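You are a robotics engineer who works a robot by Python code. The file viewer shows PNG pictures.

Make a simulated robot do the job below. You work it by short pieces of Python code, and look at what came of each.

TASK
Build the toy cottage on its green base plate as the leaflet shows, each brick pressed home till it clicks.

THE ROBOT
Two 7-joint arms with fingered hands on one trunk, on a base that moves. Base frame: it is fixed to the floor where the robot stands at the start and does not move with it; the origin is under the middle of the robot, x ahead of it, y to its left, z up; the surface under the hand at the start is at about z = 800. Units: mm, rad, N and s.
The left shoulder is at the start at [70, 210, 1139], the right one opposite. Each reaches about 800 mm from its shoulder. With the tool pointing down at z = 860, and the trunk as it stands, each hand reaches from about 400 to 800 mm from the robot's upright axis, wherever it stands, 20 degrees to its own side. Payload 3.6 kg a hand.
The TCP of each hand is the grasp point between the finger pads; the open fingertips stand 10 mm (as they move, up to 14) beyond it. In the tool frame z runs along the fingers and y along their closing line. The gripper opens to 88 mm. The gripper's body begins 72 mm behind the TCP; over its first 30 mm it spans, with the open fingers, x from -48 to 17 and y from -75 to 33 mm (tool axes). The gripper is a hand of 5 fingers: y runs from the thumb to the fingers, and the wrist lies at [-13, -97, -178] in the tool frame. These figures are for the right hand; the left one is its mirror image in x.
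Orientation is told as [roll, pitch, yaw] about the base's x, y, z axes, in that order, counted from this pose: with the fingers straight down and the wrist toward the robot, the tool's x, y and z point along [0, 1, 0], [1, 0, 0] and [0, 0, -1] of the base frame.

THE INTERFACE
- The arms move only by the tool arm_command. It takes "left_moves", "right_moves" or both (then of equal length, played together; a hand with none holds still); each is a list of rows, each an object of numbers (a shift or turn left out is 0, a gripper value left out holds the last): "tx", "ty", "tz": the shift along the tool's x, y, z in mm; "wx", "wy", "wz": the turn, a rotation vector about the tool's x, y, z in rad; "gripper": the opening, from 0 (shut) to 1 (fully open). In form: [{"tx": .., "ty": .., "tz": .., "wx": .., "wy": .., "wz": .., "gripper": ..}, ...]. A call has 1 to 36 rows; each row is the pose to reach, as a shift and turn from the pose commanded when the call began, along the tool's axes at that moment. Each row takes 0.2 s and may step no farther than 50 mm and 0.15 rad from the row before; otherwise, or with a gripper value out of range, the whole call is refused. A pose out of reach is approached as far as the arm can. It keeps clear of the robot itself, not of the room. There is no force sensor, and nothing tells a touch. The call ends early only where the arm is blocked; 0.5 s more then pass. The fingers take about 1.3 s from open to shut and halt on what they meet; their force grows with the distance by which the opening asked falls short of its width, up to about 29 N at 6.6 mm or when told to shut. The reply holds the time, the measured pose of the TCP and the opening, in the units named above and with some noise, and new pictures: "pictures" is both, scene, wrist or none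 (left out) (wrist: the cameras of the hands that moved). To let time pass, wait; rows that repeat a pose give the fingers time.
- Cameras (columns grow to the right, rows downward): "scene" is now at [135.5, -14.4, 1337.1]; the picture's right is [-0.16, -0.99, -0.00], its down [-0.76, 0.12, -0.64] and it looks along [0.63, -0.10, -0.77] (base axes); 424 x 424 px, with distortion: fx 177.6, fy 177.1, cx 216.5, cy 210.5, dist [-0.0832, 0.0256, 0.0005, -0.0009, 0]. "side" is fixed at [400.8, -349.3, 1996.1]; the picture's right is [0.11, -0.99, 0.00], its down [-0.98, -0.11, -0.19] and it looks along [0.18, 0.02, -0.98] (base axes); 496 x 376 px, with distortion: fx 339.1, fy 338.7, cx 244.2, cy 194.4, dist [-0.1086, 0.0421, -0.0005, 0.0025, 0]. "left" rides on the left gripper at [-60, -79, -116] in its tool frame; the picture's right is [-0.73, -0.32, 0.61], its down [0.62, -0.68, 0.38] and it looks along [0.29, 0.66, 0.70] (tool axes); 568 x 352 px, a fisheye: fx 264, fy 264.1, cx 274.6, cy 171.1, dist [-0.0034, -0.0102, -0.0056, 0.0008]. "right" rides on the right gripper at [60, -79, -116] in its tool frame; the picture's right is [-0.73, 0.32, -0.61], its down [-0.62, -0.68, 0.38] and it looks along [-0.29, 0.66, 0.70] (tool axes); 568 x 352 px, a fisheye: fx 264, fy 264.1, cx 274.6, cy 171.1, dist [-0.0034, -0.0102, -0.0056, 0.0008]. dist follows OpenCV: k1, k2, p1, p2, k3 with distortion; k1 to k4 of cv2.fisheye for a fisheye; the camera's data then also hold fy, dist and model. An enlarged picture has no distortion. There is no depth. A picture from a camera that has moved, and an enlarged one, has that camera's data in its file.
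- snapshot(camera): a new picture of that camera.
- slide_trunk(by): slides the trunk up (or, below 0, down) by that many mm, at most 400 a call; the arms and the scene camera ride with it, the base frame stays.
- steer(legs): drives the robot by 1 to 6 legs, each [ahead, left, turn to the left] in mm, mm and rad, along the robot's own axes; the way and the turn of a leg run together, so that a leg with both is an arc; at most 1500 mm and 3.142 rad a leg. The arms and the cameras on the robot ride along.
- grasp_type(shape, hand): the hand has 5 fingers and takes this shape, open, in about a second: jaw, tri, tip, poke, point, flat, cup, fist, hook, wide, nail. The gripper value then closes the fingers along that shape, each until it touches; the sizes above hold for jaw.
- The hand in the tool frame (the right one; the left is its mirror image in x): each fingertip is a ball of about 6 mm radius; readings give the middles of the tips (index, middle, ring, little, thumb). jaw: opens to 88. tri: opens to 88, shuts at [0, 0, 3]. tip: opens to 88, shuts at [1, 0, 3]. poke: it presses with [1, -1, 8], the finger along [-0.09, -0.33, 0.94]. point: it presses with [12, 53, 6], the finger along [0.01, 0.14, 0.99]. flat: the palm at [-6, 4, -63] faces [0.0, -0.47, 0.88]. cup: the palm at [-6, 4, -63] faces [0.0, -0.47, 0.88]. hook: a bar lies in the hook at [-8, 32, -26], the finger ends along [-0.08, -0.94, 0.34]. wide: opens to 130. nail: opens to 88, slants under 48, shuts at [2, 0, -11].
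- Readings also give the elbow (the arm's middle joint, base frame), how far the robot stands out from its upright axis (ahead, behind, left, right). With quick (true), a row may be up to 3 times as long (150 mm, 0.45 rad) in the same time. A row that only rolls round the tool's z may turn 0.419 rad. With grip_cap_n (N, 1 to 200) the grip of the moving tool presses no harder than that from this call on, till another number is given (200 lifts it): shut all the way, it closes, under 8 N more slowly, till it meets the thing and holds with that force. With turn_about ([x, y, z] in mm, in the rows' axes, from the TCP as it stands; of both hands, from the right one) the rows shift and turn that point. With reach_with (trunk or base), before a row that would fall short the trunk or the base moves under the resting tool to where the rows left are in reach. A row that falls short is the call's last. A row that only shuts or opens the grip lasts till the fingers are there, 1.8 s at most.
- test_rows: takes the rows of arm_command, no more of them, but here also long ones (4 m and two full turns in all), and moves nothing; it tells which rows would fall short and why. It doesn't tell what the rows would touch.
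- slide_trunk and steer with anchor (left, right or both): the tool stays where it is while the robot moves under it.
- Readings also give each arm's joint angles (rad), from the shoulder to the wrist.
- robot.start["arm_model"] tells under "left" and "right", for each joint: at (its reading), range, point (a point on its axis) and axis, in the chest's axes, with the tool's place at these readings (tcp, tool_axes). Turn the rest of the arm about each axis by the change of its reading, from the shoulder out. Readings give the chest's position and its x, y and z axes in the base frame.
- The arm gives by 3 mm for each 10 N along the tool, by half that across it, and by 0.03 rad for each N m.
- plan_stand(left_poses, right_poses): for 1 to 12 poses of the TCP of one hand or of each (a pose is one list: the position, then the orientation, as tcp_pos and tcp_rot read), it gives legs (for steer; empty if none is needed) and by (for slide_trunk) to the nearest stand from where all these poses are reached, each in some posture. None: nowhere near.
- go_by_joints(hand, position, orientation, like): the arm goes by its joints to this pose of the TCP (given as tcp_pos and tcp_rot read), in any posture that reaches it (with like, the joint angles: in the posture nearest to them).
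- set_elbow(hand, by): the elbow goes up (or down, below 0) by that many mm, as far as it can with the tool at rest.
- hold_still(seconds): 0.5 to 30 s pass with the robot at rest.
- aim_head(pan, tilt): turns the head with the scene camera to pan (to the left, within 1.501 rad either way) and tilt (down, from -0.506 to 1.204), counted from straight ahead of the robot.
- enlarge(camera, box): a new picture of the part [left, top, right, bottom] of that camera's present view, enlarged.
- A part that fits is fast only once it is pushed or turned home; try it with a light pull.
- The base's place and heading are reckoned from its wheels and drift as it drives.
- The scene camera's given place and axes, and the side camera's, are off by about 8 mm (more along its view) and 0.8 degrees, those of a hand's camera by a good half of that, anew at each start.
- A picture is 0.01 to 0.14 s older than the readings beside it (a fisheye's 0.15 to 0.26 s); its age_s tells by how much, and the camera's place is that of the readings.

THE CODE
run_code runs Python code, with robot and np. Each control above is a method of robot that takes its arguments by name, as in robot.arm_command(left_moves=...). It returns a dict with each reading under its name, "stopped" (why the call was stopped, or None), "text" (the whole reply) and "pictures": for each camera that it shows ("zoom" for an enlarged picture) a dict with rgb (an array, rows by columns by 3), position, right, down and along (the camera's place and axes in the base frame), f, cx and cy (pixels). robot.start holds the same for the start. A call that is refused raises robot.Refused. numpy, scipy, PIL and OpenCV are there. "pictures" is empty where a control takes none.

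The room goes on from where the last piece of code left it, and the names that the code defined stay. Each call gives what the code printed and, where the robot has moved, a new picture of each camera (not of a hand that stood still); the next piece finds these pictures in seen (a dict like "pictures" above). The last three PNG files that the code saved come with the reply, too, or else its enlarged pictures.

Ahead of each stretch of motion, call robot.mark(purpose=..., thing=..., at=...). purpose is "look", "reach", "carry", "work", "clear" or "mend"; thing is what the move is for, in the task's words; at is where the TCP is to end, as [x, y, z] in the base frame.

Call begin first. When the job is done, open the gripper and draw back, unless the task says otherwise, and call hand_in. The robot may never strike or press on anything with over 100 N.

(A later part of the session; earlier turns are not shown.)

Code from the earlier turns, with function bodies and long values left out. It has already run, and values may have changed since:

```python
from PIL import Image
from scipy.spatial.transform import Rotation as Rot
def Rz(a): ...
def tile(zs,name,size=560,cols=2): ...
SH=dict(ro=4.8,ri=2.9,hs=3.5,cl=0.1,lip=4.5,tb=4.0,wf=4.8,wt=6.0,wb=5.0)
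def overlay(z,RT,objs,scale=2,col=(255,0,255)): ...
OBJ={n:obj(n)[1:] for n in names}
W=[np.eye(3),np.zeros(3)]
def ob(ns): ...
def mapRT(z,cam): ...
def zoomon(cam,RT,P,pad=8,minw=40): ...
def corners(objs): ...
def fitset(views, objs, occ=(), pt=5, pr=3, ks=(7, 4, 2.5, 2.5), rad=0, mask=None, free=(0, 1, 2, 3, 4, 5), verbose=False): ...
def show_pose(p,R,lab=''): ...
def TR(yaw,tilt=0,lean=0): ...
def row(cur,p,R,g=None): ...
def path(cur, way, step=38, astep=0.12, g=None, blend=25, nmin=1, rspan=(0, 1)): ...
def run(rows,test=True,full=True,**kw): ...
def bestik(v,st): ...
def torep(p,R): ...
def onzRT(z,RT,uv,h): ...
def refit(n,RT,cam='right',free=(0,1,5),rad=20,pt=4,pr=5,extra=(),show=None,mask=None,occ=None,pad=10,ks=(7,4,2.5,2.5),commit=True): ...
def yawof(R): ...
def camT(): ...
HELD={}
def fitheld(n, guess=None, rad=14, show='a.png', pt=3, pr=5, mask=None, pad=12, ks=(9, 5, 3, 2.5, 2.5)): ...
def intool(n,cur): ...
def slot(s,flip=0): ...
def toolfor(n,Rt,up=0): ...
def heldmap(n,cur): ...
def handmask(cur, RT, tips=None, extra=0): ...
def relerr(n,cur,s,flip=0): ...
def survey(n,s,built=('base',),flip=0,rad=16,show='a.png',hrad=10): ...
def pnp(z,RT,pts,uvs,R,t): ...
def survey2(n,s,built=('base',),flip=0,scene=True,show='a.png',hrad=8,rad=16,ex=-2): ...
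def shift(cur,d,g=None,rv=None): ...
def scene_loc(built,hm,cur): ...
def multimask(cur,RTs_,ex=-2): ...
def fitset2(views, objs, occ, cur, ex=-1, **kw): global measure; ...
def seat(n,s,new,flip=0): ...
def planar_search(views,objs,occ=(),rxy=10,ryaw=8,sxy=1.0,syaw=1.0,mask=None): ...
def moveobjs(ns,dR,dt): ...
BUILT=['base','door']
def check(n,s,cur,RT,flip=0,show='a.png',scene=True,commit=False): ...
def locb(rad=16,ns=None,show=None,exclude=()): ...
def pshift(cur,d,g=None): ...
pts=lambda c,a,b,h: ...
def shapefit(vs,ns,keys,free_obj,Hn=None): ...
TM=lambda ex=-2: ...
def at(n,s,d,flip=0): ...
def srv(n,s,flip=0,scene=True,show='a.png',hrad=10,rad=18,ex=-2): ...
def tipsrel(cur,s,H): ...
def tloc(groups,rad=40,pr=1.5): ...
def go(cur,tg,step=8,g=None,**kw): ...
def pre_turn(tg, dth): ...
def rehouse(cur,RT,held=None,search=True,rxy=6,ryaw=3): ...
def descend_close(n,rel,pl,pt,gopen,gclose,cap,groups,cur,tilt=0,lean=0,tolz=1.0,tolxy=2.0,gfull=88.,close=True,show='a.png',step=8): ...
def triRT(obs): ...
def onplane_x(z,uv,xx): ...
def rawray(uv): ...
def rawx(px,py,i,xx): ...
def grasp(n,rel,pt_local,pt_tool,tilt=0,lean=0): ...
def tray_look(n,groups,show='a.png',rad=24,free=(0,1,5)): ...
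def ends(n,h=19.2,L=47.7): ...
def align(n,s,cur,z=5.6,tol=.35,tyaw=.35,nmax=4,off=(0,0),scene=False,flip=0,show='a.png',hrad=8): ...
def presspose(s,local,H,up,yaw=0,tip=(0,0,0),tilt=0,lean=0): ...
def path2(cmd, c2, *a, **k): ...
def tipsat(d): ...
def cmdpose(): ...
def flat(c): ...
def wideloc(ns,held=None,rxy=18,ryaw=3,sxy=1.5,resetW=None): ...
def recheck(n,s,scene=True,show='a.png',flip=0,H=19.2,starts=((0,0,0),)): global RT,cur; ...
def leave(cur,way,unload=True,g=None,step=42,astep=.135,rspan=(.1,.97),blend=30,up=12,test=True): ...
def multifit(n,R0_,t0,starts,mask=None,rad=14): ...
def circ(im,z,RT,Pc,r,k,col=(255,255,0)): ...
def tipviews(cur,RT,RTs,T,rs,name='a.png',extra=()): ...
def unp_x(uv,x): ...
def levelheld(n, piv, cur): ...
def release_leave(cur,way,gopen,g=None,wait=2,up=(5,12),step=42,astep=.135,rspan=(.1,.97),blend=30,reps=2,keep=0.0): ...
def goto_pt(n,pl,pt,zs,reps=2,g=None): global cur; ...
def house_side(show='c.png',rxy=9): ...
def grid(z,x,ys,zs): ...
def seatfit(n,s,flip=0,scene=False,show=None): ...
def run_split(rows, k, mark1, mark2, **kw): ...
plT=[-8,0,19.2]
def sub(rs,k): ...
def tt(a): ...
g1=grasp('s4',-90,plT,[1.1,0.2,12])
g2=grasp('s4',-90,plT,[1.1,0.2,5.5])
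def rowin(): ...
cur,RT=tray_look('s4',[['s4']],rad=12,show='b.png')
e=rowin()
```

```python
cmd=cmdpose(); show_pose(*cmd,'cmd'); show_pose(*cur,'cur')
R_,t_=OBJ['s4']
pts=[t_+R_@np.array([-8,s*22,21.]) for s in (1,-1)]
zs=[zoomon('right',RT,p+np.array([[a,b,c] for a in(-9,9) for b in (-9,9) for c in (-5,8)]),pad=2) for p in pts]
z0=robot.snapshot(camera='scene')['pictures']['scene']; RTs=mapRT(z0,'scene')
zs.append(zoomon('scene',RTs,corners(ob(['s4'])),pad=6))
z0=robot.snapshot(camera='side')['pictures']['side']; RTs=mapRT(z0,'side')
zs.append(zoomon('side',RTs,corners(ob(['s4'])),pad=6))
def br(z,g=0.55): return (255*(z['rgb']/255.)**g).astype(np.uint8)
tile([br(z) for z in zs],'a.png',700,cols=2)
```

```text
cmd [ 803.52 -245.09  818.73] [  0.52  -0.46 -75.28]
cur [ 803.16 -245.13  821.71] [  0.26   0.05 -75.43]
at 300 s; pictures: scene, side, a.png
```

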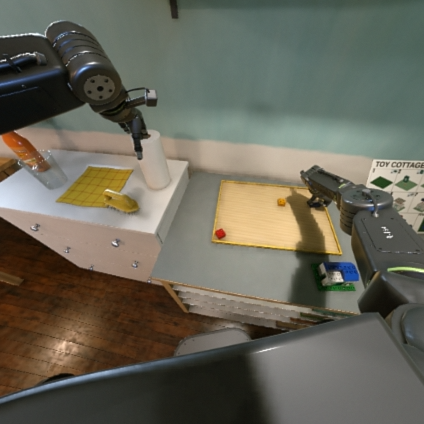

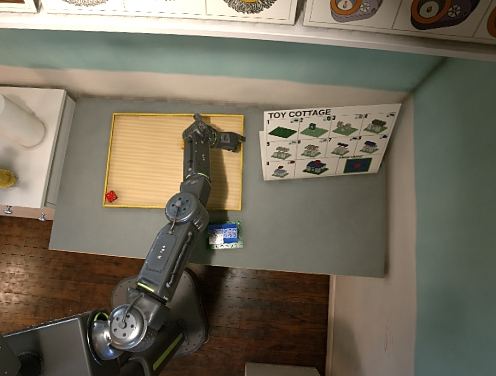

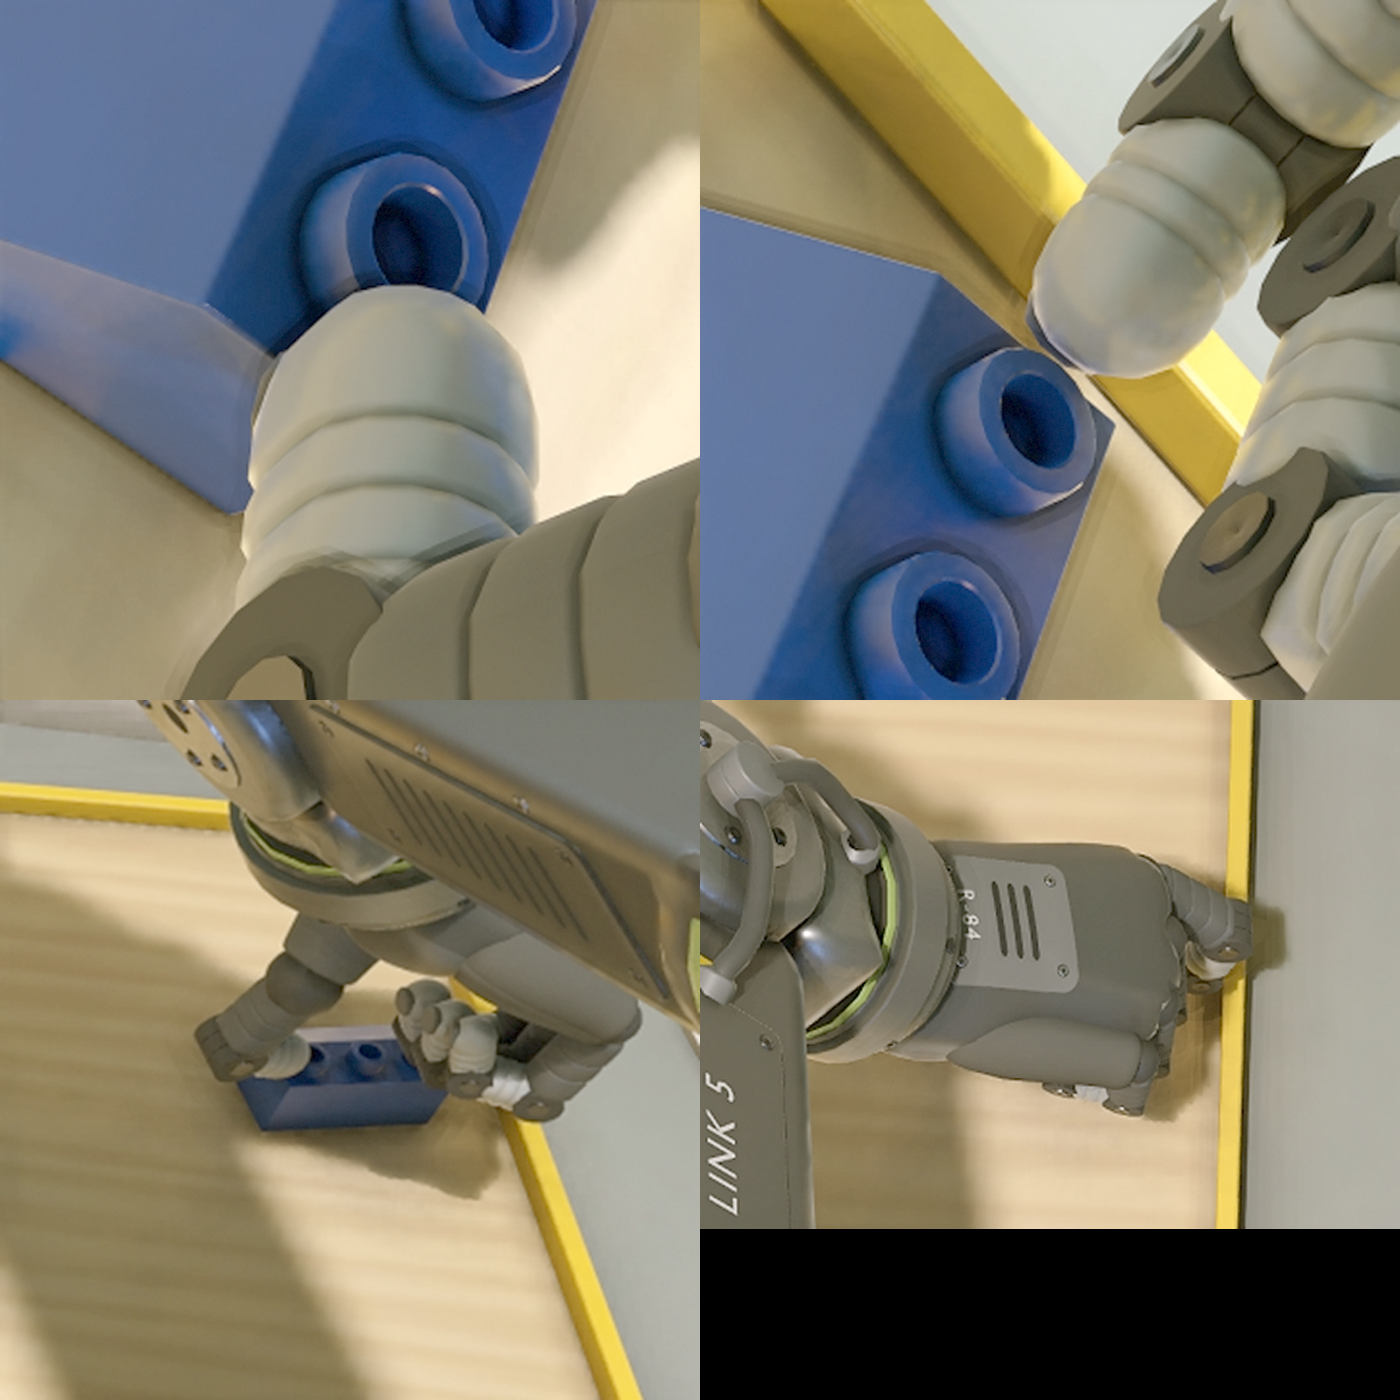

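```python
r=run([dict(tz=-1.0),dict(tz=-1.0,gripper=0.0),dict(tz=-1.0,gripper=0.0)],test=False,grip_cap_n=5)
HELD['s4']=intool('s4',cur); fitheld('s4',mask=TM(),show='a.png'); print('row in tool',HELD['s4'][1]+HELD['s4'][0]@np.array(plT,float))
```

```text
t 301.0 stop None pos [803.7, -242.3, 821.3] rot [  0.63  -0.11 -74.54] open 37.3
 tips [[1.0, 23.9, -10.7], [-7.1, -3.6, -44.6], [-21.3, -6.0, -50.2], [-29.5, -7.1, -56.1], [1.2, -24.6, -12.4]] 
 q [1.25, 0.693, -1.801, 0.564, 1.108, -1.187, 1.824] elbow [493.9, -184.9, 1116.6] base [65.2, 61.5, 0.381] chest [70.0, 58.9, 1204.1]
held s4 t [ 9.9   1.08 18.83] zaxis [0.004, -0.0, -1.0] {'n': 177, 'inl': 0.9, 'v': array([ 0.37,  0.55, -0.24,  0.04,  0.03,  0.09]), 'sd': array([0.06, 0.1 , 0.13, 0.16, 0.19, 0.11])}
row in tool [ 1.98  1.11 -0.4 ]
at 301 s; pictures: scene, right, side, a.png
```

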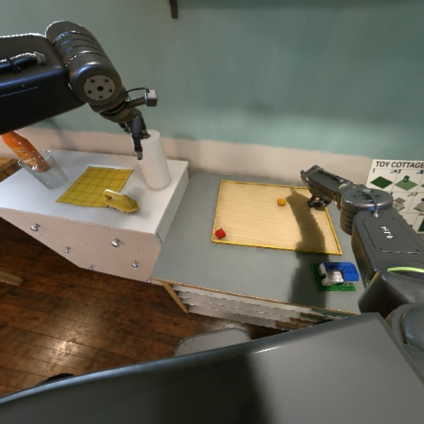

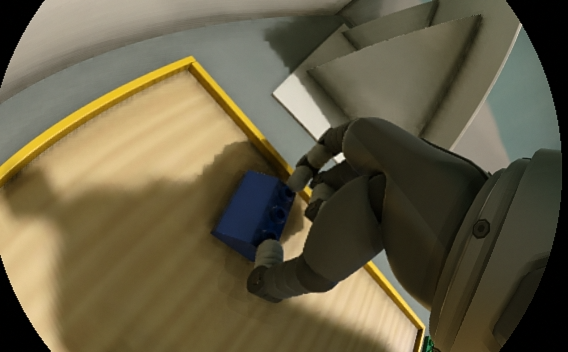

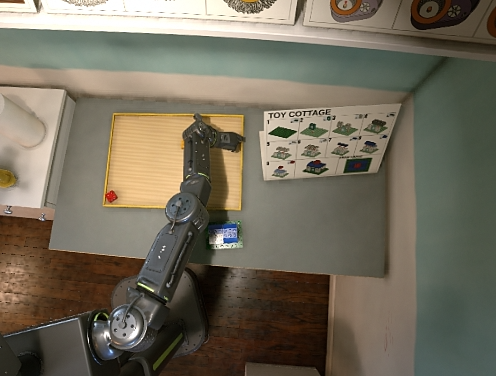

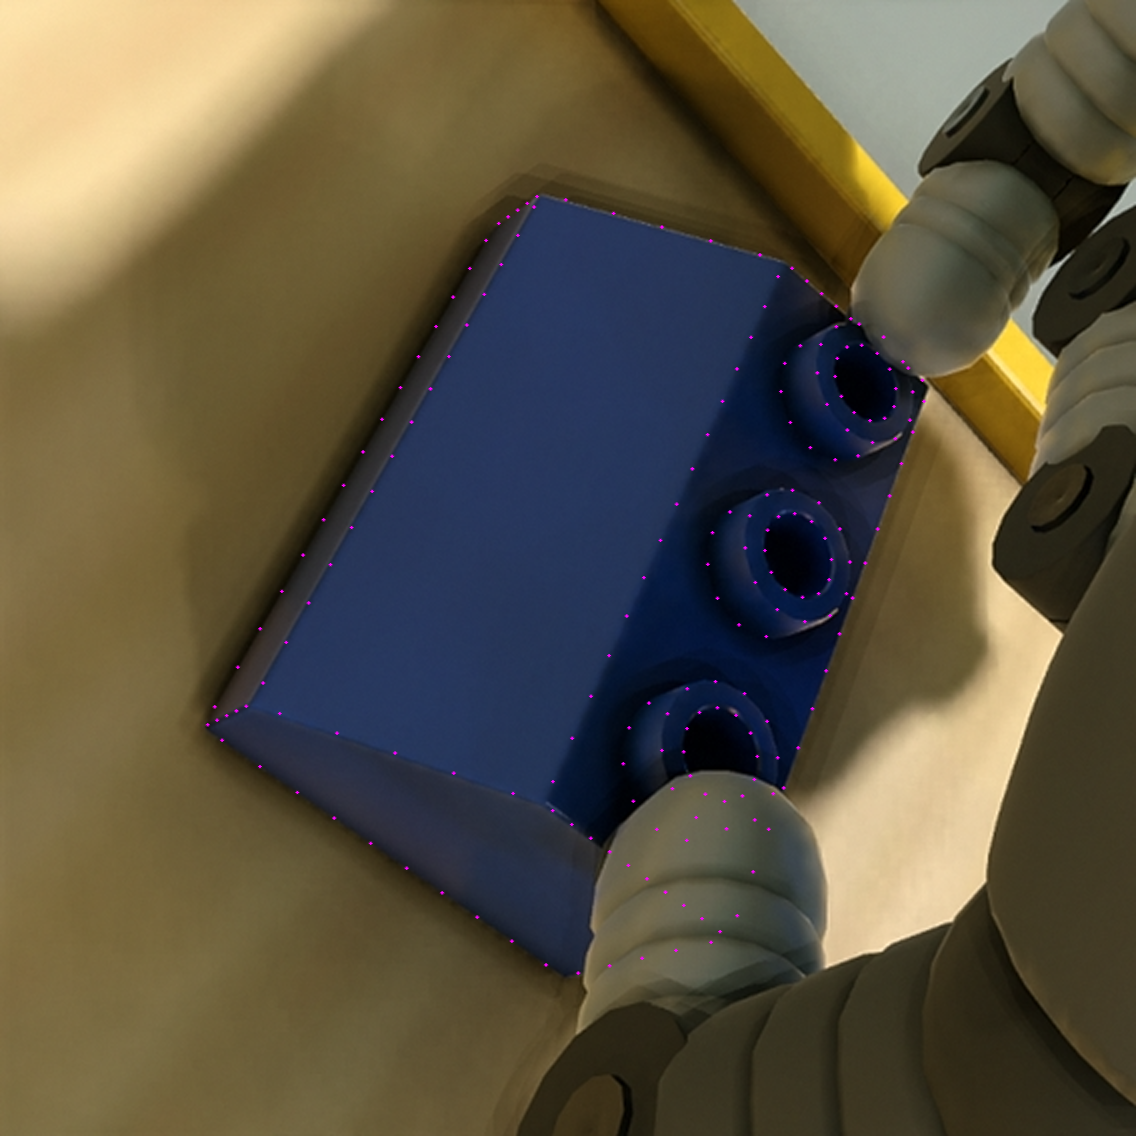

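```python
robot.mark(purpose='carry',thing='blue roof slope',at=(at('s4','fL',(0,0,4))[0]-np.array([2.4,-4.2,0.4])).tolist())
del OBJ['s4']
r=run([dict(tz=-d) for d in (2.5,4.5,7,10,14,14)],test=False)
R_,t_=HELD['s4']
multifit('s4',R_,t_,[((0,0,2.5),(0,0,0)),((0,0,3),(0,-5,0)),((0,0,10),(0,0,0))],mask=TM()); print('row in tool',HELD['s4'][1]+HELD['s4'][0]@np.array(plT,float))
```

```text
t 302.7 stop None pos [804.7, -241.6, 832.7] rot [  0.52  -0.11 -74.54] open 35.1
 tips [[0.6, 23.3, -10.7], [-7.1, -1.8, -47.0], [-20.9, -4.5, -52.9], [-30.7, -5.0, -58.4], [0.2, -24.6, -11.1]] 
 q [1.281, 0.738, -1.803, 0.651, 1.089, -1.227, 1.85] elbow [492.2, -196.2, 1131.2] base [65.3, 61.5, 0.381] chest [70.9, 59.0, 1203.2]
held s4 [ 9.95  0.62 21.11] [0.017, 0.007, -1.0] inl 0.88
row in tool [2.28 0.94 1.78]
at 303 s; pictures: scene, right, side, a.png
```

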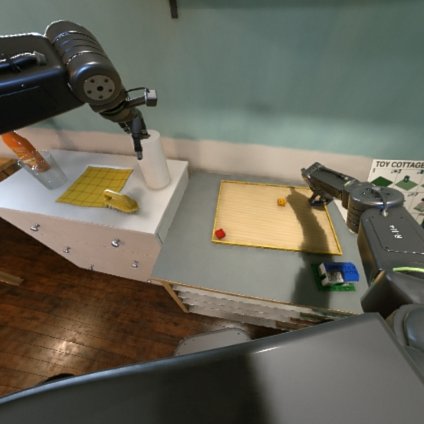

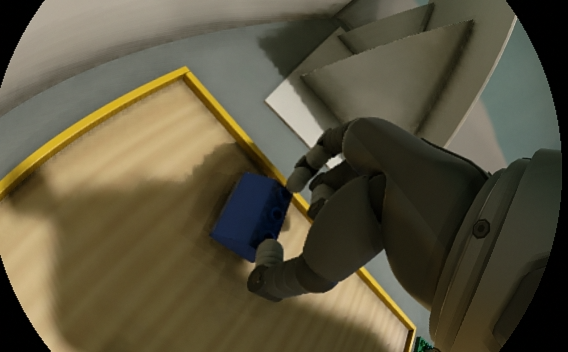

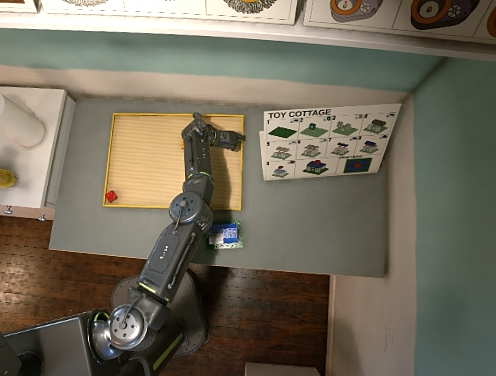

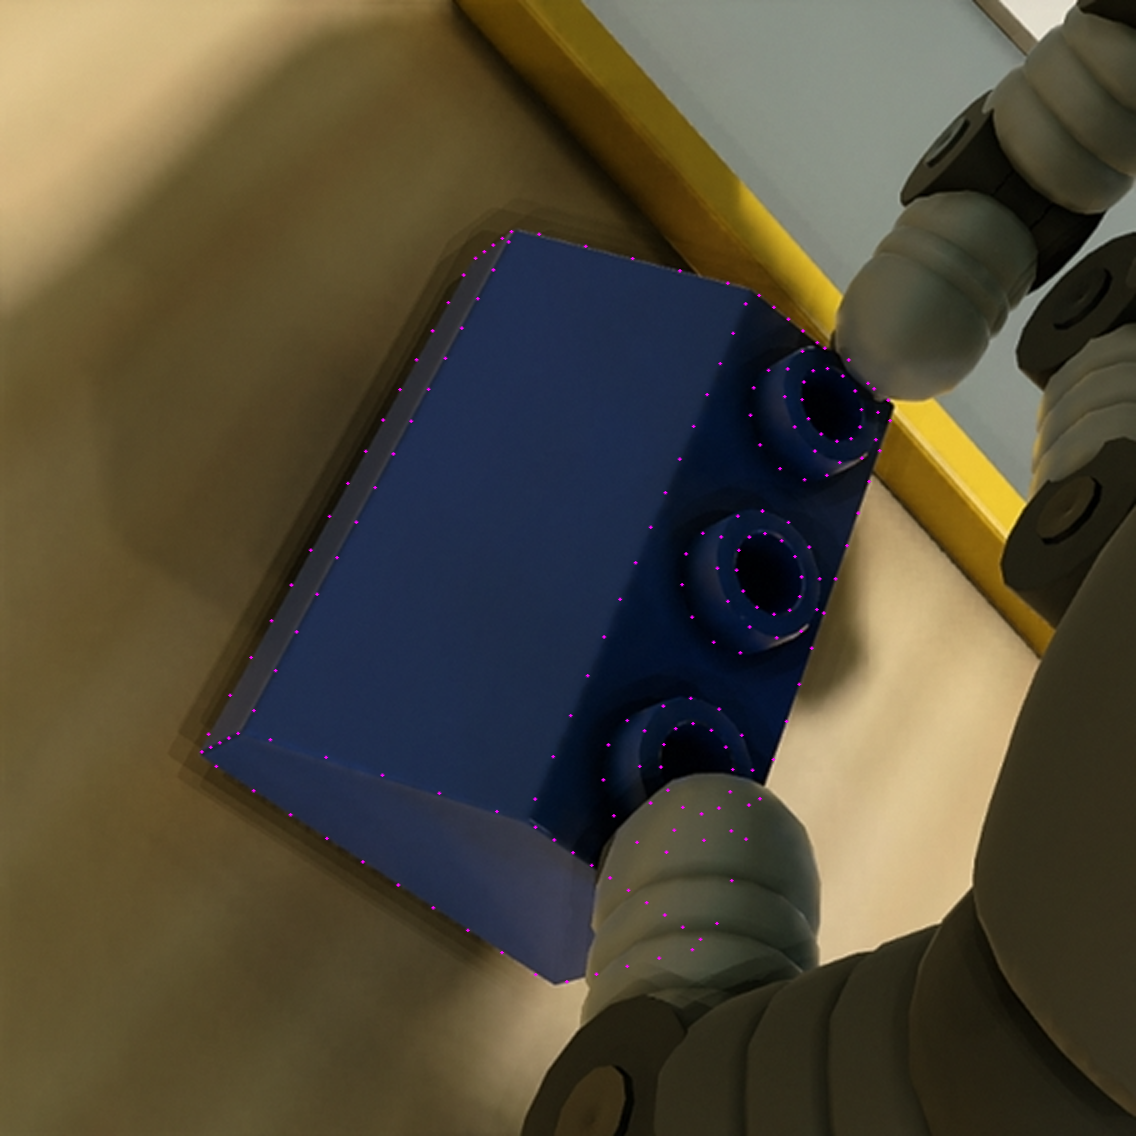

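```python
Wt=[W[0].copy(),W[1].copy()]
W[0]=np.eye(3); W[1]=np.array([2.4,-4.2,0.4])
cmd=cmdpose(); show_pose(*cmd,'cmd')
Hk=HELD['s4']; HELD['s4']=levelheld('s4',plT,cmd); hv=at('s4','fL',(-8,6,15)); HELD['s4']=Hk
show_pose(*hv,'hv'); Rb=OBJ['base'][0]
way=[cmd[0]+[-12,8,25],np.array([620,-170,892.]),hv[0]+Rb@[5,50,28],hv]
def carry(astep,pure):
    a=path(cmd,way,step=40,astep=astep,rspan=(.02,.92),blend=45)
    if pure:
        for d in a: d['wx']=0.;d['wy']=0.
    return a+a[-1:]*2
a=carry(.21,True); print(len(a),np.abs(np.diff([d['wz'] for d in a])).max(),tt(a))
b=carry(.147,False); print(len(b),np.abs(np.diff([d['wz'] for d in b])).max(),tt(b))
print([(cmd[0]+cmd[1]@[d['tx'],d['ty'],d['tz']]).round(0).tolist()+[round(np.degrees(d['wz']))] for d in a])
print(robot.test_rows(right_moves=a)['text'])
```

```text
cmd [ 807.59 -246.22  833.56] [  0.89  -0.28 -74.58]
hv [ 459.37 -240.91  883.73] [ 0.89 -0.28 99.19]
23 0.20047000000000015 every row is in reac
31 0.1452 every row is in reac
[[803.0, -243.0, 844.0, -1], [794.0, -238.0, 853.0, -8], [780.0, -232.0, 860.0, -15], [763.0, -226.0, 865.0, -24], [745.0, -218.0, 868.0, -33], [725.0, -211.0, 872.0, -43], [703.0, -202.0, 876.0, -53], [681.0, -194.0, 880.0, -64], [658.0, -185.0, 885.0, -75], [635.0, -178.0, 889.0, -87], [610.0, -175.0, 893.0, -98], [585.0, -175.0, 896.0, -110], [560.0, -178.0, 899.0, -121], [536.0, -181.0, 902.0, -132], [514.0, -183.0, 905.0, -142], [492.0, -186.0, 907.0, -152], [473.0, -192.0, 908.0, -162], [459.0, -204.0, 904.0, -170], [457.0, -219.0, 896.0, -174], [459.0, -231.0, 889.0, -174], [459.0, -241.0, 884.0, -174], [459.0, -241.0, 884.0, -174], [459.0, -241.0, 884.0, -174]]
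every row is in reach
right fingertips at the last pose, as now bent (base frame): [[452.0, -215.0, 895.0], [463.0, -238.0, 931.0], [477.0, -238.0, 938.0], [487.0, -238.0, 943.0], [460.0, -263.0, 895.0]]
at 303 s; pictures: scene, side
```

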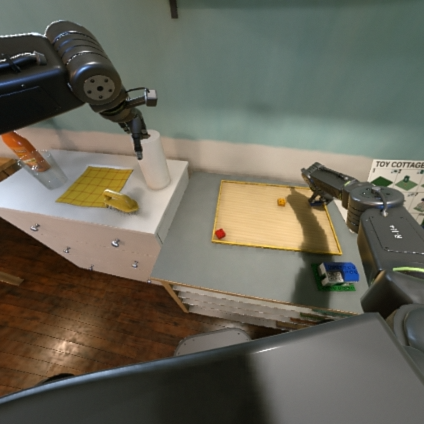

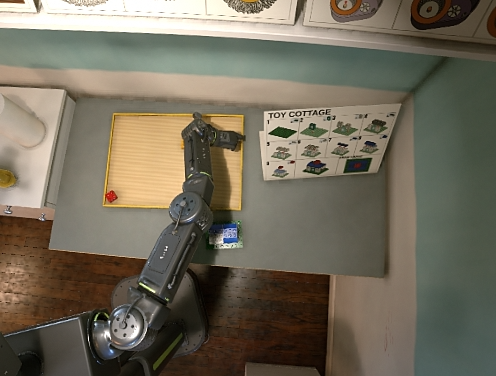

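```python
try: r=run(a,test=False)
except robot.Refused as ex:
    print('refused',ex); r=run(b,test=False)
R_,t_=HELD['s4']; pv=t_+R_@np.array([-8,0,23.])
best=None; RTc=camT(); z=zoomon('right',RTc,corners([('s4',R_,t_)]),pad=16)
for an in (0,-4,-8,-13,4):
    Q=Rot.from_rotvec([0,np.radians(an),0]).as_matrix(); R1=Q@R_; t1=pv+Q@(t_-pv)
    dR,dt,info=fitset([(z,RTc)],[('s4',R1,t1)],(),3,4,rad=14,mask=TM(),ks=(9,5,3,2.5,2.5))
    if best is None or info['inl']>best[0]: best=(info['inl'],dR@R1,dR@t1+dt)
HELD['s4']=best[1:]; print(best[0],HELD['s4'][1],HELD['s4'][0][:,2],'row',HELD['s4'][1]+HELD['s4'][0]@np.array(plT,float))
zz,RT=wideloc(BUILT,'s4',rxy=7,ryaw=1,sxy=1)
cur,RT=srv('s4','fL')
```

```text
refused row 5 steps farther than a row can; nothing moved
t 309.6 stop None pos [455.8, -238.8, 882.8] rot [ 0.97 -0.23 99.18] open 0.3
 tips [[4.9, 1.8, -11.0], [-6.9, -1.7, -48.0], [-20.7, -3.8, -53.6], [-30.7, -5.0, -58.4], [2.5, -6.5, -12.1]] 
 q [1.508, 1.932, -2.012, 1.963, 2.128, -1.042, -1.642] elbow [240.7, -416.9, 1198.3] base [65.2, 61.5, 0.381] chest [69.6, 57.3, 1204.8]
0.78 [ 6.2   2.18 22.66] [ 0.06  0.01 -1.  ] row [-0.56  2.48  2.99]
search (np.float64(1.0), np.float64(-1.0), np.float64(0.0))
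tool [ 458.84 -241.97  884.69] [ 1.02 -0.1  98.92]
loc 2010 0.86 [ 0.64  0.04  0.19 -0.19  0.   -0.58]
tool [ 457.92 -242.36  884.59] [ 0.98 -0.28 99.5 ]
scene 1961 0.89
held [ 6.08  3.09 23.48] [0.057, -0.008, -0.998] 155 0.59 [0.05 0.09 0.1  0.28 0.32 0.18]
ERR vs slot fL xyz [-5.83  7.17 13.43] rot [ 0.7  -2.32  0.4 ]
at 310 s; pictures: scene, right, side, a.png
```

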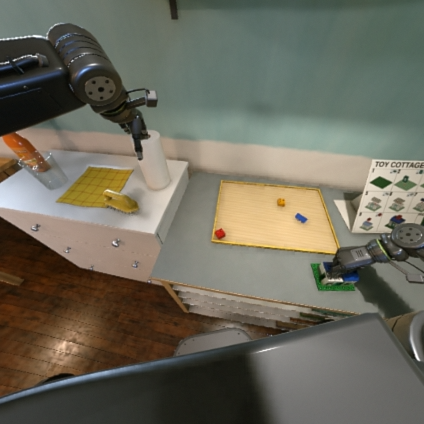

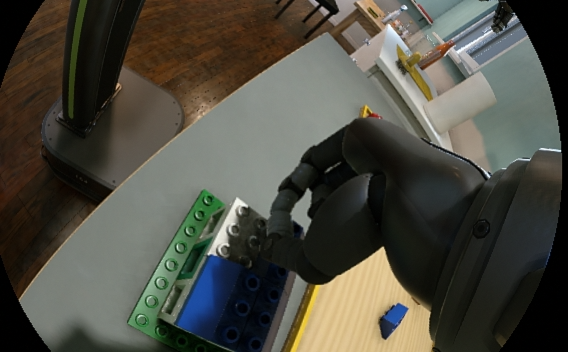

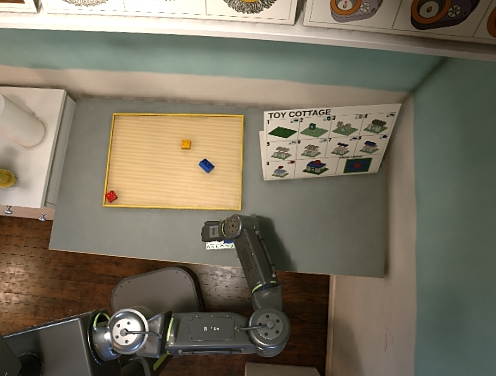

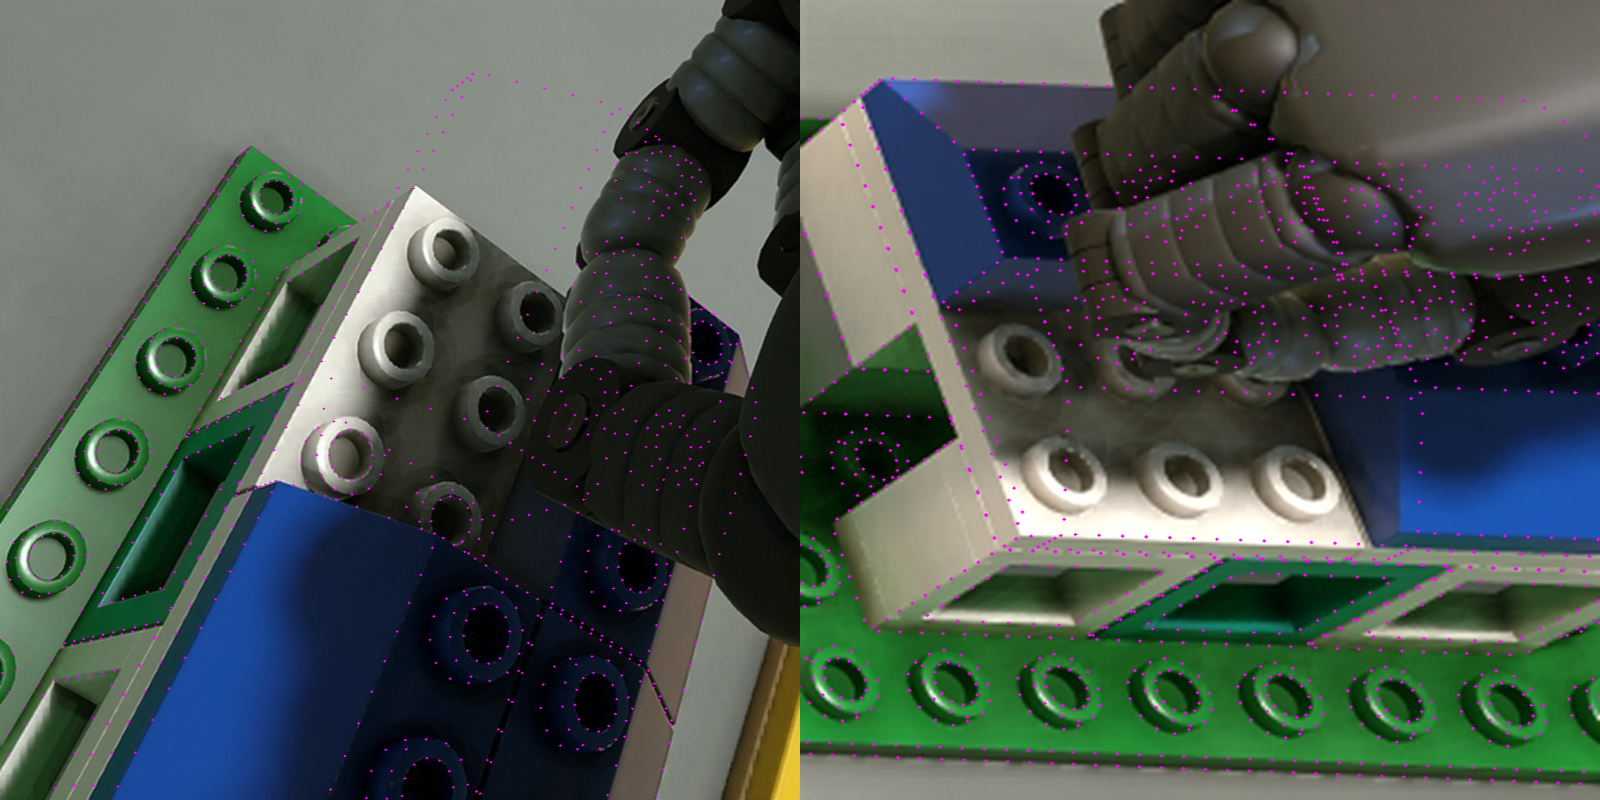

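```python
HELD.pop('s4',None)
z1=robot.enlarge(camera='side',box=[186,146,226,186])['pictures']['zoom']
z2=robot.enlarge(camera='scene',box=[283,200,319,236])['pictures']['zoom']
z3=robot.enlarge(camera='right',box=[364,290,424,350])['pictures']['zoom']
tile([z1,z2,z3],'a.png',640,cols=3)
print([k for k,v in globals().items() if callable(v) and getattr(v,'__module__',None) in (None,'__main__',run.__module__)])
```

```text
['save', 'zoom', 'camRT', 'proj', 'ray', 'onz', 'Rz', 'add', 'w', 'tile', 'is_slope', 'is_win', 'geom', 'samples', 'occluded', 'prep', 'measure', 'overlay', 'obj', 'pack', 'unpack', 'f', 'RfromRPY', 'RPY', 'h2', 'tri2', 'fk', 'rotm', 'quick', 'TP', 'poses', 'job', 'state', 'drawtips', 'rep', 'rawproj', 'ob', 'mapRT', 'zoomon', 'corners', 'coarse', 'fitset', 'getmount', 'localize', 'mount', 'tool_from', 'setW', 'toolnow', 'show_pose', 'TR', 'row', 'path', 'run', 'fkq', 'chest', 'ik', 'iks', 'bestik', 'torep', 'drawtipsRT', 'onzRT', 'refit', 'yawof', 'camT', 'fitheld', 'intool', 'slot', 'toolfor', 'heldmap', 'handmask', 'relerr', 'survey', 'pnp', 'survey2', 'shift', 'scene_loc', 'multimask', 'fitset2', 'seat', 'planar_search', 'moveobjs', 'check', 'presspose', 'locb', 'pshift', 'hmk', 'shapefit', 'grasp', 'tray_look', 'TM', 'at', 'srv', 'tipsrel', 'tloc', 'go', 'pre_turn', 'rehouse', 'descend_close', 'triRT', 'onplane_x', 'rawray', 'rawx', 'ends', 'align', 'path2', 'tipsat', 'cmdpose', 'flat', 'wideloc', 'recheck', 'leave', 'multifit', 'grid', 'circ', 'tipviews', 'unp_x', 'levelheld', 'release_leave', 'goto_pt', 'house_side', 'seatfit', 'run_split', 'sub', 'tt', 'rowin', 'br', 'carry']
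at 310 s; pictures: a.png
```

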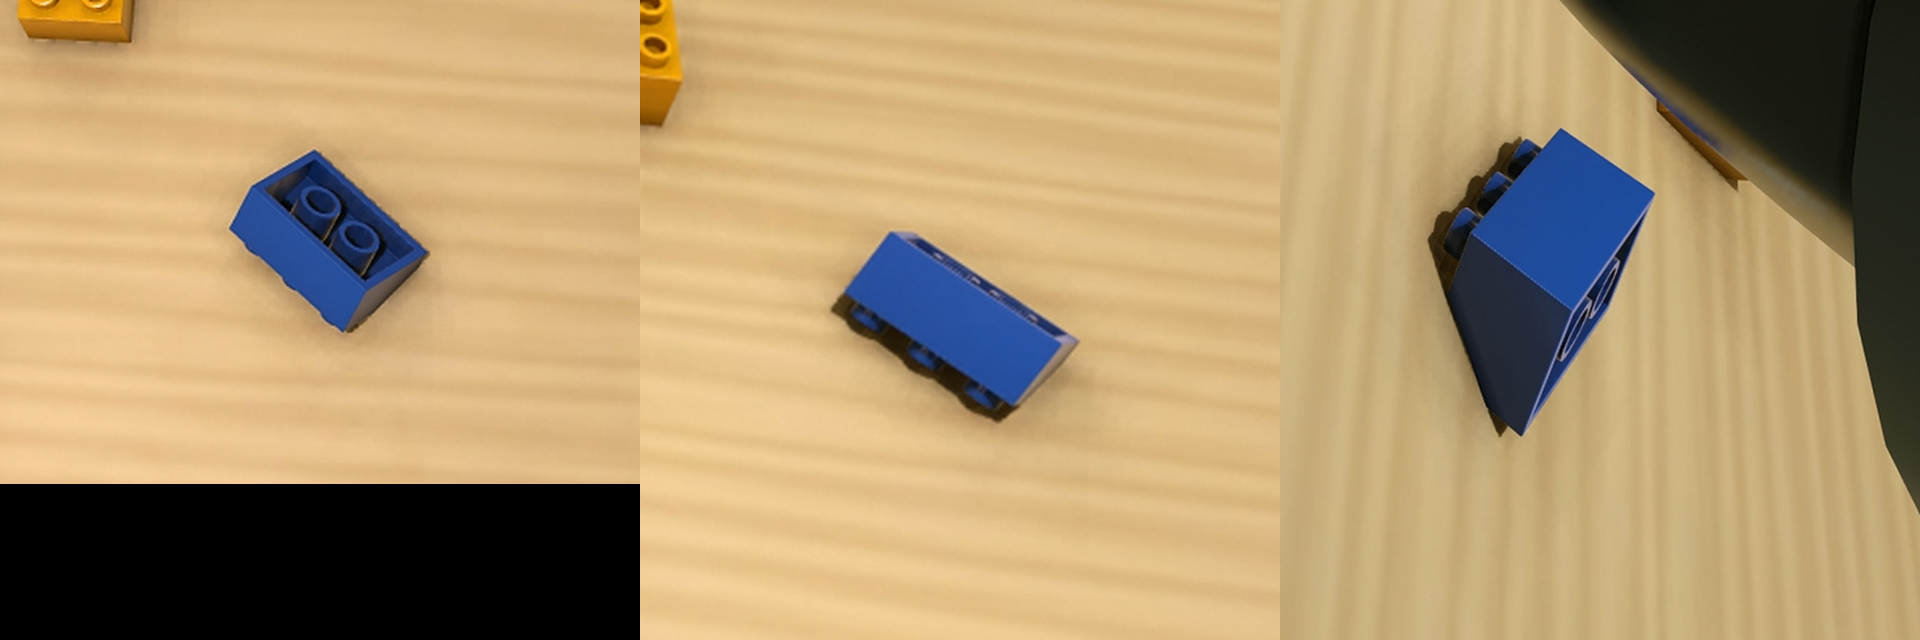

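```python
print(SH)
z0=robot.snapshot(camera='side')['pictures']['side']; RTs=mapRT(z0,'side')
zs_=zoomon('side',RTs,np.array([[705+a,-170+b,c] for a in(-50,50) for b in(-50,50) for c in (802,825)]),pad=2)
Image.fromarray(zs_['rgb']).save('b.png'); print(zs_['rgb'].shape)
im=zs_['rgb'].astype(float); m=(im[...,2]>im[...,0]+15); vv,uu=np.nonzero(m)
c=onzRT(zs_,RTs,(uu.mean(),vv.mean()),815); print(c)
best=None
for yaw in (137,143,149):
    R1=Rz(np.radians(yaw))@Rot.from_rotvec([0,np.radians(133.7),0]).as_matrix(); t1=c-R1@np.array([-3,0,9.])
    low=min((t1+R1@np.array(p))[2] for p in [(15.8,0,SH['lip']),(-3.3,0,23.7)]); t1[2]+=802.7-low
    dR,dt,info=fitset([(zs_,RTs)],[('s4',R1,t1)],(),6,6,rad=40,free=(0,1,5),ks=(12,9,5,3,2.5)); print(yaw,info)
    if best is None or info['inl']>best[0]: best=(info['inl'],dR@R1,dR@t1+dt)
OBJ['s4']=best[1:]
zr,new=refit('s4',RT,free=(0,1,5),rad=30,commit=False,occ=[])
print(OBJ['s4'][1],Rot.from_matrix(OBJ['s4'][0]).as_euler('YXZ',degrees=True), np.degrees(np.arctan2(OBJ['s4'][0][1,1],OBJ['s4'][0][0,1]))-90)
tile([overlay(zs_,RTs,ob(['s4'])),overlay(zr,RT,[('s4',)+new])],'a.png',800)
```

```text
{'ro': 4.62, 'ri': 2.94, 'hs': 4.22, 'cl': 0.25, 'lip': np.float64(7.0505312197773415), 'tb': 6.0, 'wf': 4.72, 'wt': 6.0, 'wb': 6.0}
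(375, 496, 3)
[ 714.9  -174.28  815.  ]
137 {'n': 108, 'inl': 0.68, 'v': array([-1.18, -0.41,  0.  ,  0.  ,  0.  ,  6.89]), 'sd': array([0.09, 0.1 , 0.  , 0.  , 0.  , 0.32])}
143 {'n': 107, 'inl': 0.67, 'v': array([-1.28, -0.55,  0.  ,  0.  ,  0.  ,  0.91]), 'sd': array([0.09, 0.1 , 0.  , 0.  , 0.  , 0.32])}
149 {'n': 108, 'inl': 0.68, 'v': array([-1.4 , -0.68,  0.  ,  0.  ,  0.  , -4.96]), 'sd': array([0.09, 0.1 , 0.  , 0.  , 0.  , 0.32])}
s4 [ 718.92 -176.92  818.99] [180.    46.3  -34.52] {'n': 90, 'inl': 0.48, 'v': array([-1.72,  2.82,  0.  ,  0.  ,  0.  ,  1.59]), 'sd': array([0.13, 0.17, 0.  , 0.  , 0.  , 0.17])}
[ 720.52 -179.9   818.99] [-139.79  -25.22 -153.25] -216.1087336145498
at 310 s; pictures: b.png, a.png
```

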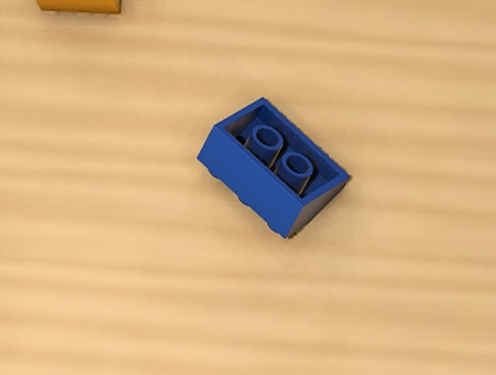

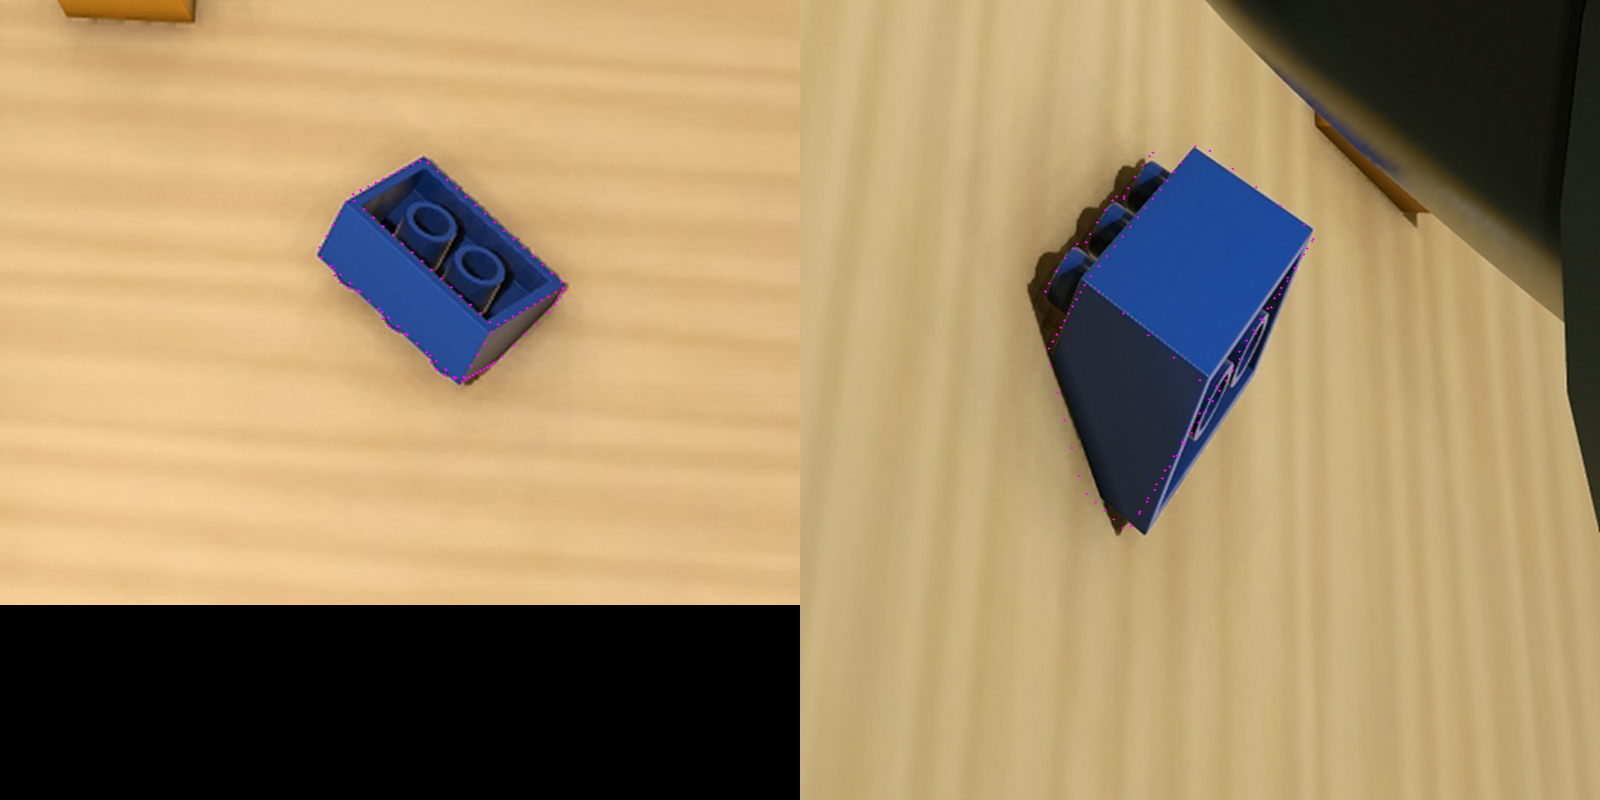

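```python
def Ry(a): return Rot.from_rotvec([0,np.radians(a),0]).as_matrix()
def ytheta(R):
    yaw=np.degrees(np.arctan2(R[1,1],R[0,1]))-90; M_=Rz(np.radians(-yaw))@R; return yaw%360,np.degrees(np.arctan2(-M_[2,0],M_[0,0])),np.degrees(np.arcsin(R[2,1]))
R_,t_=OBJ['s4']; yaw=ytheta(R_)[0]; cc=t_+R_@np.array([-3,0,9.])
R1=Rz(np.radians(yaw))@Ry(139.45); t1=cc-R1@np.array([-3,0,9.]); t1[2]+=802.7-(t1+R1@np.array([15.75,0,7.05]))[2]; OBJ['s4']=(R1,t1)
dR,dt,info=fitset([(zs_,RTs)],ob(['s4']),(),6,6,rad=10,free=(0,1,5),ks=(9,5,3,2.5)); OBJ['s4']=(dR@R1,dR@t1+dt); print(info,OBJ['s4'][1],ytheta(OBJ['s4'][0]))
zr,new=refit('s4',RT,free=(0,1,2,3,4,5),rad=30,commit=False,occ=[],ks=(12,9,5,3,2.5)); print(ytheta(new[0]))
tile([overlay(zs_,RTs,ob(['s4'])),overlay(zr,RT,[('s4',)+new])],'a.png',800)
print('tilt +45 z axis',TR(53,45)[:,2].round(2),'x',TR(53,0)[:,0].round(2))
st=(65.3,61.5,np.degrees(0.381),1204)
for v in [(715,-175,812,54,-45),(715,-175,812,54,-35),(715,-175,812,54,45),(640,-100,820,0,45),(640,-100,820,0,35),(640,-100,820,30,40),(640,-100,820,54,40),(700,-160,820,54,40),(700,-160,820,20,40),(640,-100,820,-30,40),(640,-100,820,0,0)]:
    b_=bestik(v,st); print(v,np.round(b_[0],2),None if b_[1] is None else (b_[1].round(2),b_[2].round(0)))
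```

```text
{'n': 104, 'inl': 0.89, 'v': array([ 0.15,  0.32,  0.  ,  0.  ,  0.  , -0.54]), 'sd': array([0.08, 0.08, 0.  , 0.  , 0.  , 0.26])} [ 720.28 -179.36  818.3 ] (np.float64(143.35205502736662), np.float64(139.45), np.float64(0.0))
s4 [ 719.55 -176.71  819.6 ] [179.54  41.66 -35.97] {'n': 112, 'inl': 0.77, 'v': array([-0.93,  2.61,  1.42,  0.38,  1.1 ,  0.99]), 'sd': array([0.79, 0.45, 0.47, 0.21, 0.19, 0.22])}
(np.float64(144.34084273101763), np.float64(138.3370817762437), np.float64(0.3452222888137506))
tilt +45 z axis [-0.56  0.43 -0.71] x [-0.8  0.6  0. ]
(715, -175, 812, 54, -45) 0.86 (array([ 0.69,  1.27, -1.36,  1.65, -0.14, -0.54,  0.72]), array([ 386., -342., 1118.]))
(715, -175, 812, 54, -35) 0.91 (array([ 0.64,  1.28, -1.22,  1.61,  0.3 , -0.4 ,  0.39]), array([ 383., -345., 1120.]))
(715, -175, 812, 54, 45) -1 None
(640, -100, 820, 0, 45) 0.74 (array([ 0.05,  1.28, -0.66,  1.65,  2.12, -0.07,  0.05]), array([ 339., -366., 1100.]))
(640, -100, 820, 0, 35) 0.77 (array([ 0.63,  1.38, -1.33,  1.74,  0.24, -0.16,  1.98]), array([ 368., -362., 1139.]))
(640, -100, 820, 30, 40) 0.5 (array([ 0.37,  1.18, -0.81,  1.32,  2.36, -0.7 , -0.57]), array([ 372., -338., 1084.]))
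(640, -100, 820, 54, 40) 0.24 (array([ 0.76,  1.01, -1.13,  0.93,  2.41, -1.18, -0.9 ]), array([ 424., -286., 1080.]))
(700, -160, 820, 54, 40) -1 None
(700, -160, 820, 20, 40) 0.57 (array([ 0.42,  1.08, -0.67,  1.  ,  2.3 , -0.83, -0.56]), array([ 384., -318., 1067.]))
(640, -100, 820, -30, 40) 0.33 (array([ 0.42,  1.32, -1.17,  1.93, -0.15, -0.74,  2.68]), array([ 362., -358., 1116.]))
(640, -100, 820, 0, 0) 0.5 (array([ 1.15,  1.25, -1.77,  1.9 ,  0.46, -0.92,  1.57]), array([ 414., -328., 1148.]))
at 310 s; pictures: a.png
```

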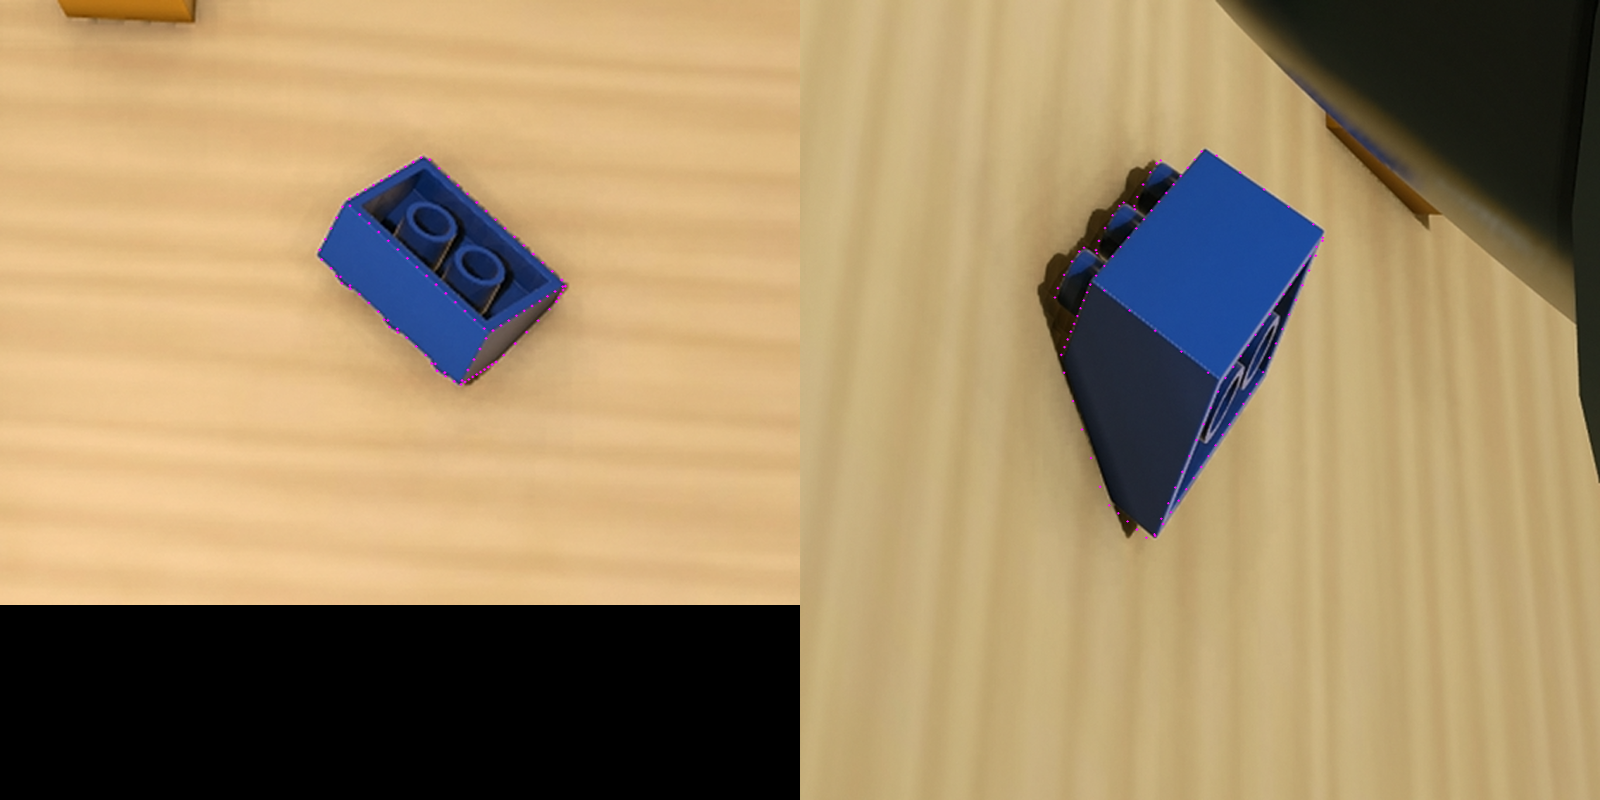

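```python
R_,t_=OBJ['s4']; yaw=ytheta(R_)[0]; PL=np.array([-5,0,9.5]); PT=np.array([1.0,0,4.0])
def gtip(up=0,tilt=-47):
    R_,t_=OBJ['s4']; R=TR(ytheta(R_)[0]-90,tilt); return t_+R_@PL+[0,0,up]-R@PT,R
gp=gtip(); gh=gtip(38); show_pose(*gp,'grip'); print('ball height',(t_+R_@PL)[2]-802.7)
cmd=cmdpose(); show_pose(*cmd,'cmd')
way=[cmd[0]+[12,12,28],np.array([620,-190,905.]),gh]
a=path(cmd,way,step=42,astep=.13,rspan=(.12,1),blend=50); a[1]['gripper']=1.0; a+=a[-1:]
for d in a[::2]:
    p=cmd[0]+cmd[1]@[d['tx'],d['ty'],d['tz']]; R=cmd[1]@Rot.from_rotvec([d['wx'],d['wy'],d['wz']]).as_matrix()
    print(p.round(0),'cam',(p+R@[60,-79,-116]).round(0),'thumb',(p+R@[0,-57,5]).round(0),'index',(p+R@[5,57,5]).round(0))
print(len(a),tt(a))
pl=(np.array([680,-100,830.]),TR(20,44)); pv_=(np.array([672,-90,815.]),TR(20,0))
chain=sub(a,3)+[row(cmd,*gp),row(cmd,*gh)]+sub(path2(cmd,gh,[pl],astep=.14),2)+sub(path2(cmd,pl,[pv_],astep=.14),2)+sub(path2(cmd,pv_,[np.array([600,-130,900.]),hv],astep=.14),2)
print(len(chain),tt(chain))
```

```text
grip [ 710.48 -172.07  817.79] [-47.     0.    53.35]
ball height 11.628205773905847
cmd [ 457.65 -241.05  884.55] [ 1.05 -0.5  99.87]
[ 463. -236.  896.] cam [ 419. -325. 1012.] thumb [ 472. -292.  891.] index [ 448. -181.  892.]
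[ 494. -223.  910.] cam [ 439. -307. 1025.] thumb [ 501. -280.  906.] index [ 483. -167.  904.]
[ 542. -210.  909.] cam [ 457. -279. 1015.] thumb [ 541. -267.  908.] index [ 540. -154.  899.]
[ 595. -197.  905.] cam [ 482. -245.  996.] thumb [ 584. -253.  905.] index [ 604. -141.  894.]
[ 644. -185.  891.] cam [ 511. -210.  961.] thumb [ 624. -239.  891.] index [ 665. -133.  880.]
[ 684. -177.  870.] cam [ 540. -181.  921.] thumb [ 657. -228.  869.] index [ 712. -129.  861.]
[ 710. -172.  856.] cam [ 562. -160.  891.] thumb [ 679. -220.  852.] index [ 745. -126.  849.]
14 every row is in reac
26 every row is in reac
at 310 s; pictures: scene, side
```

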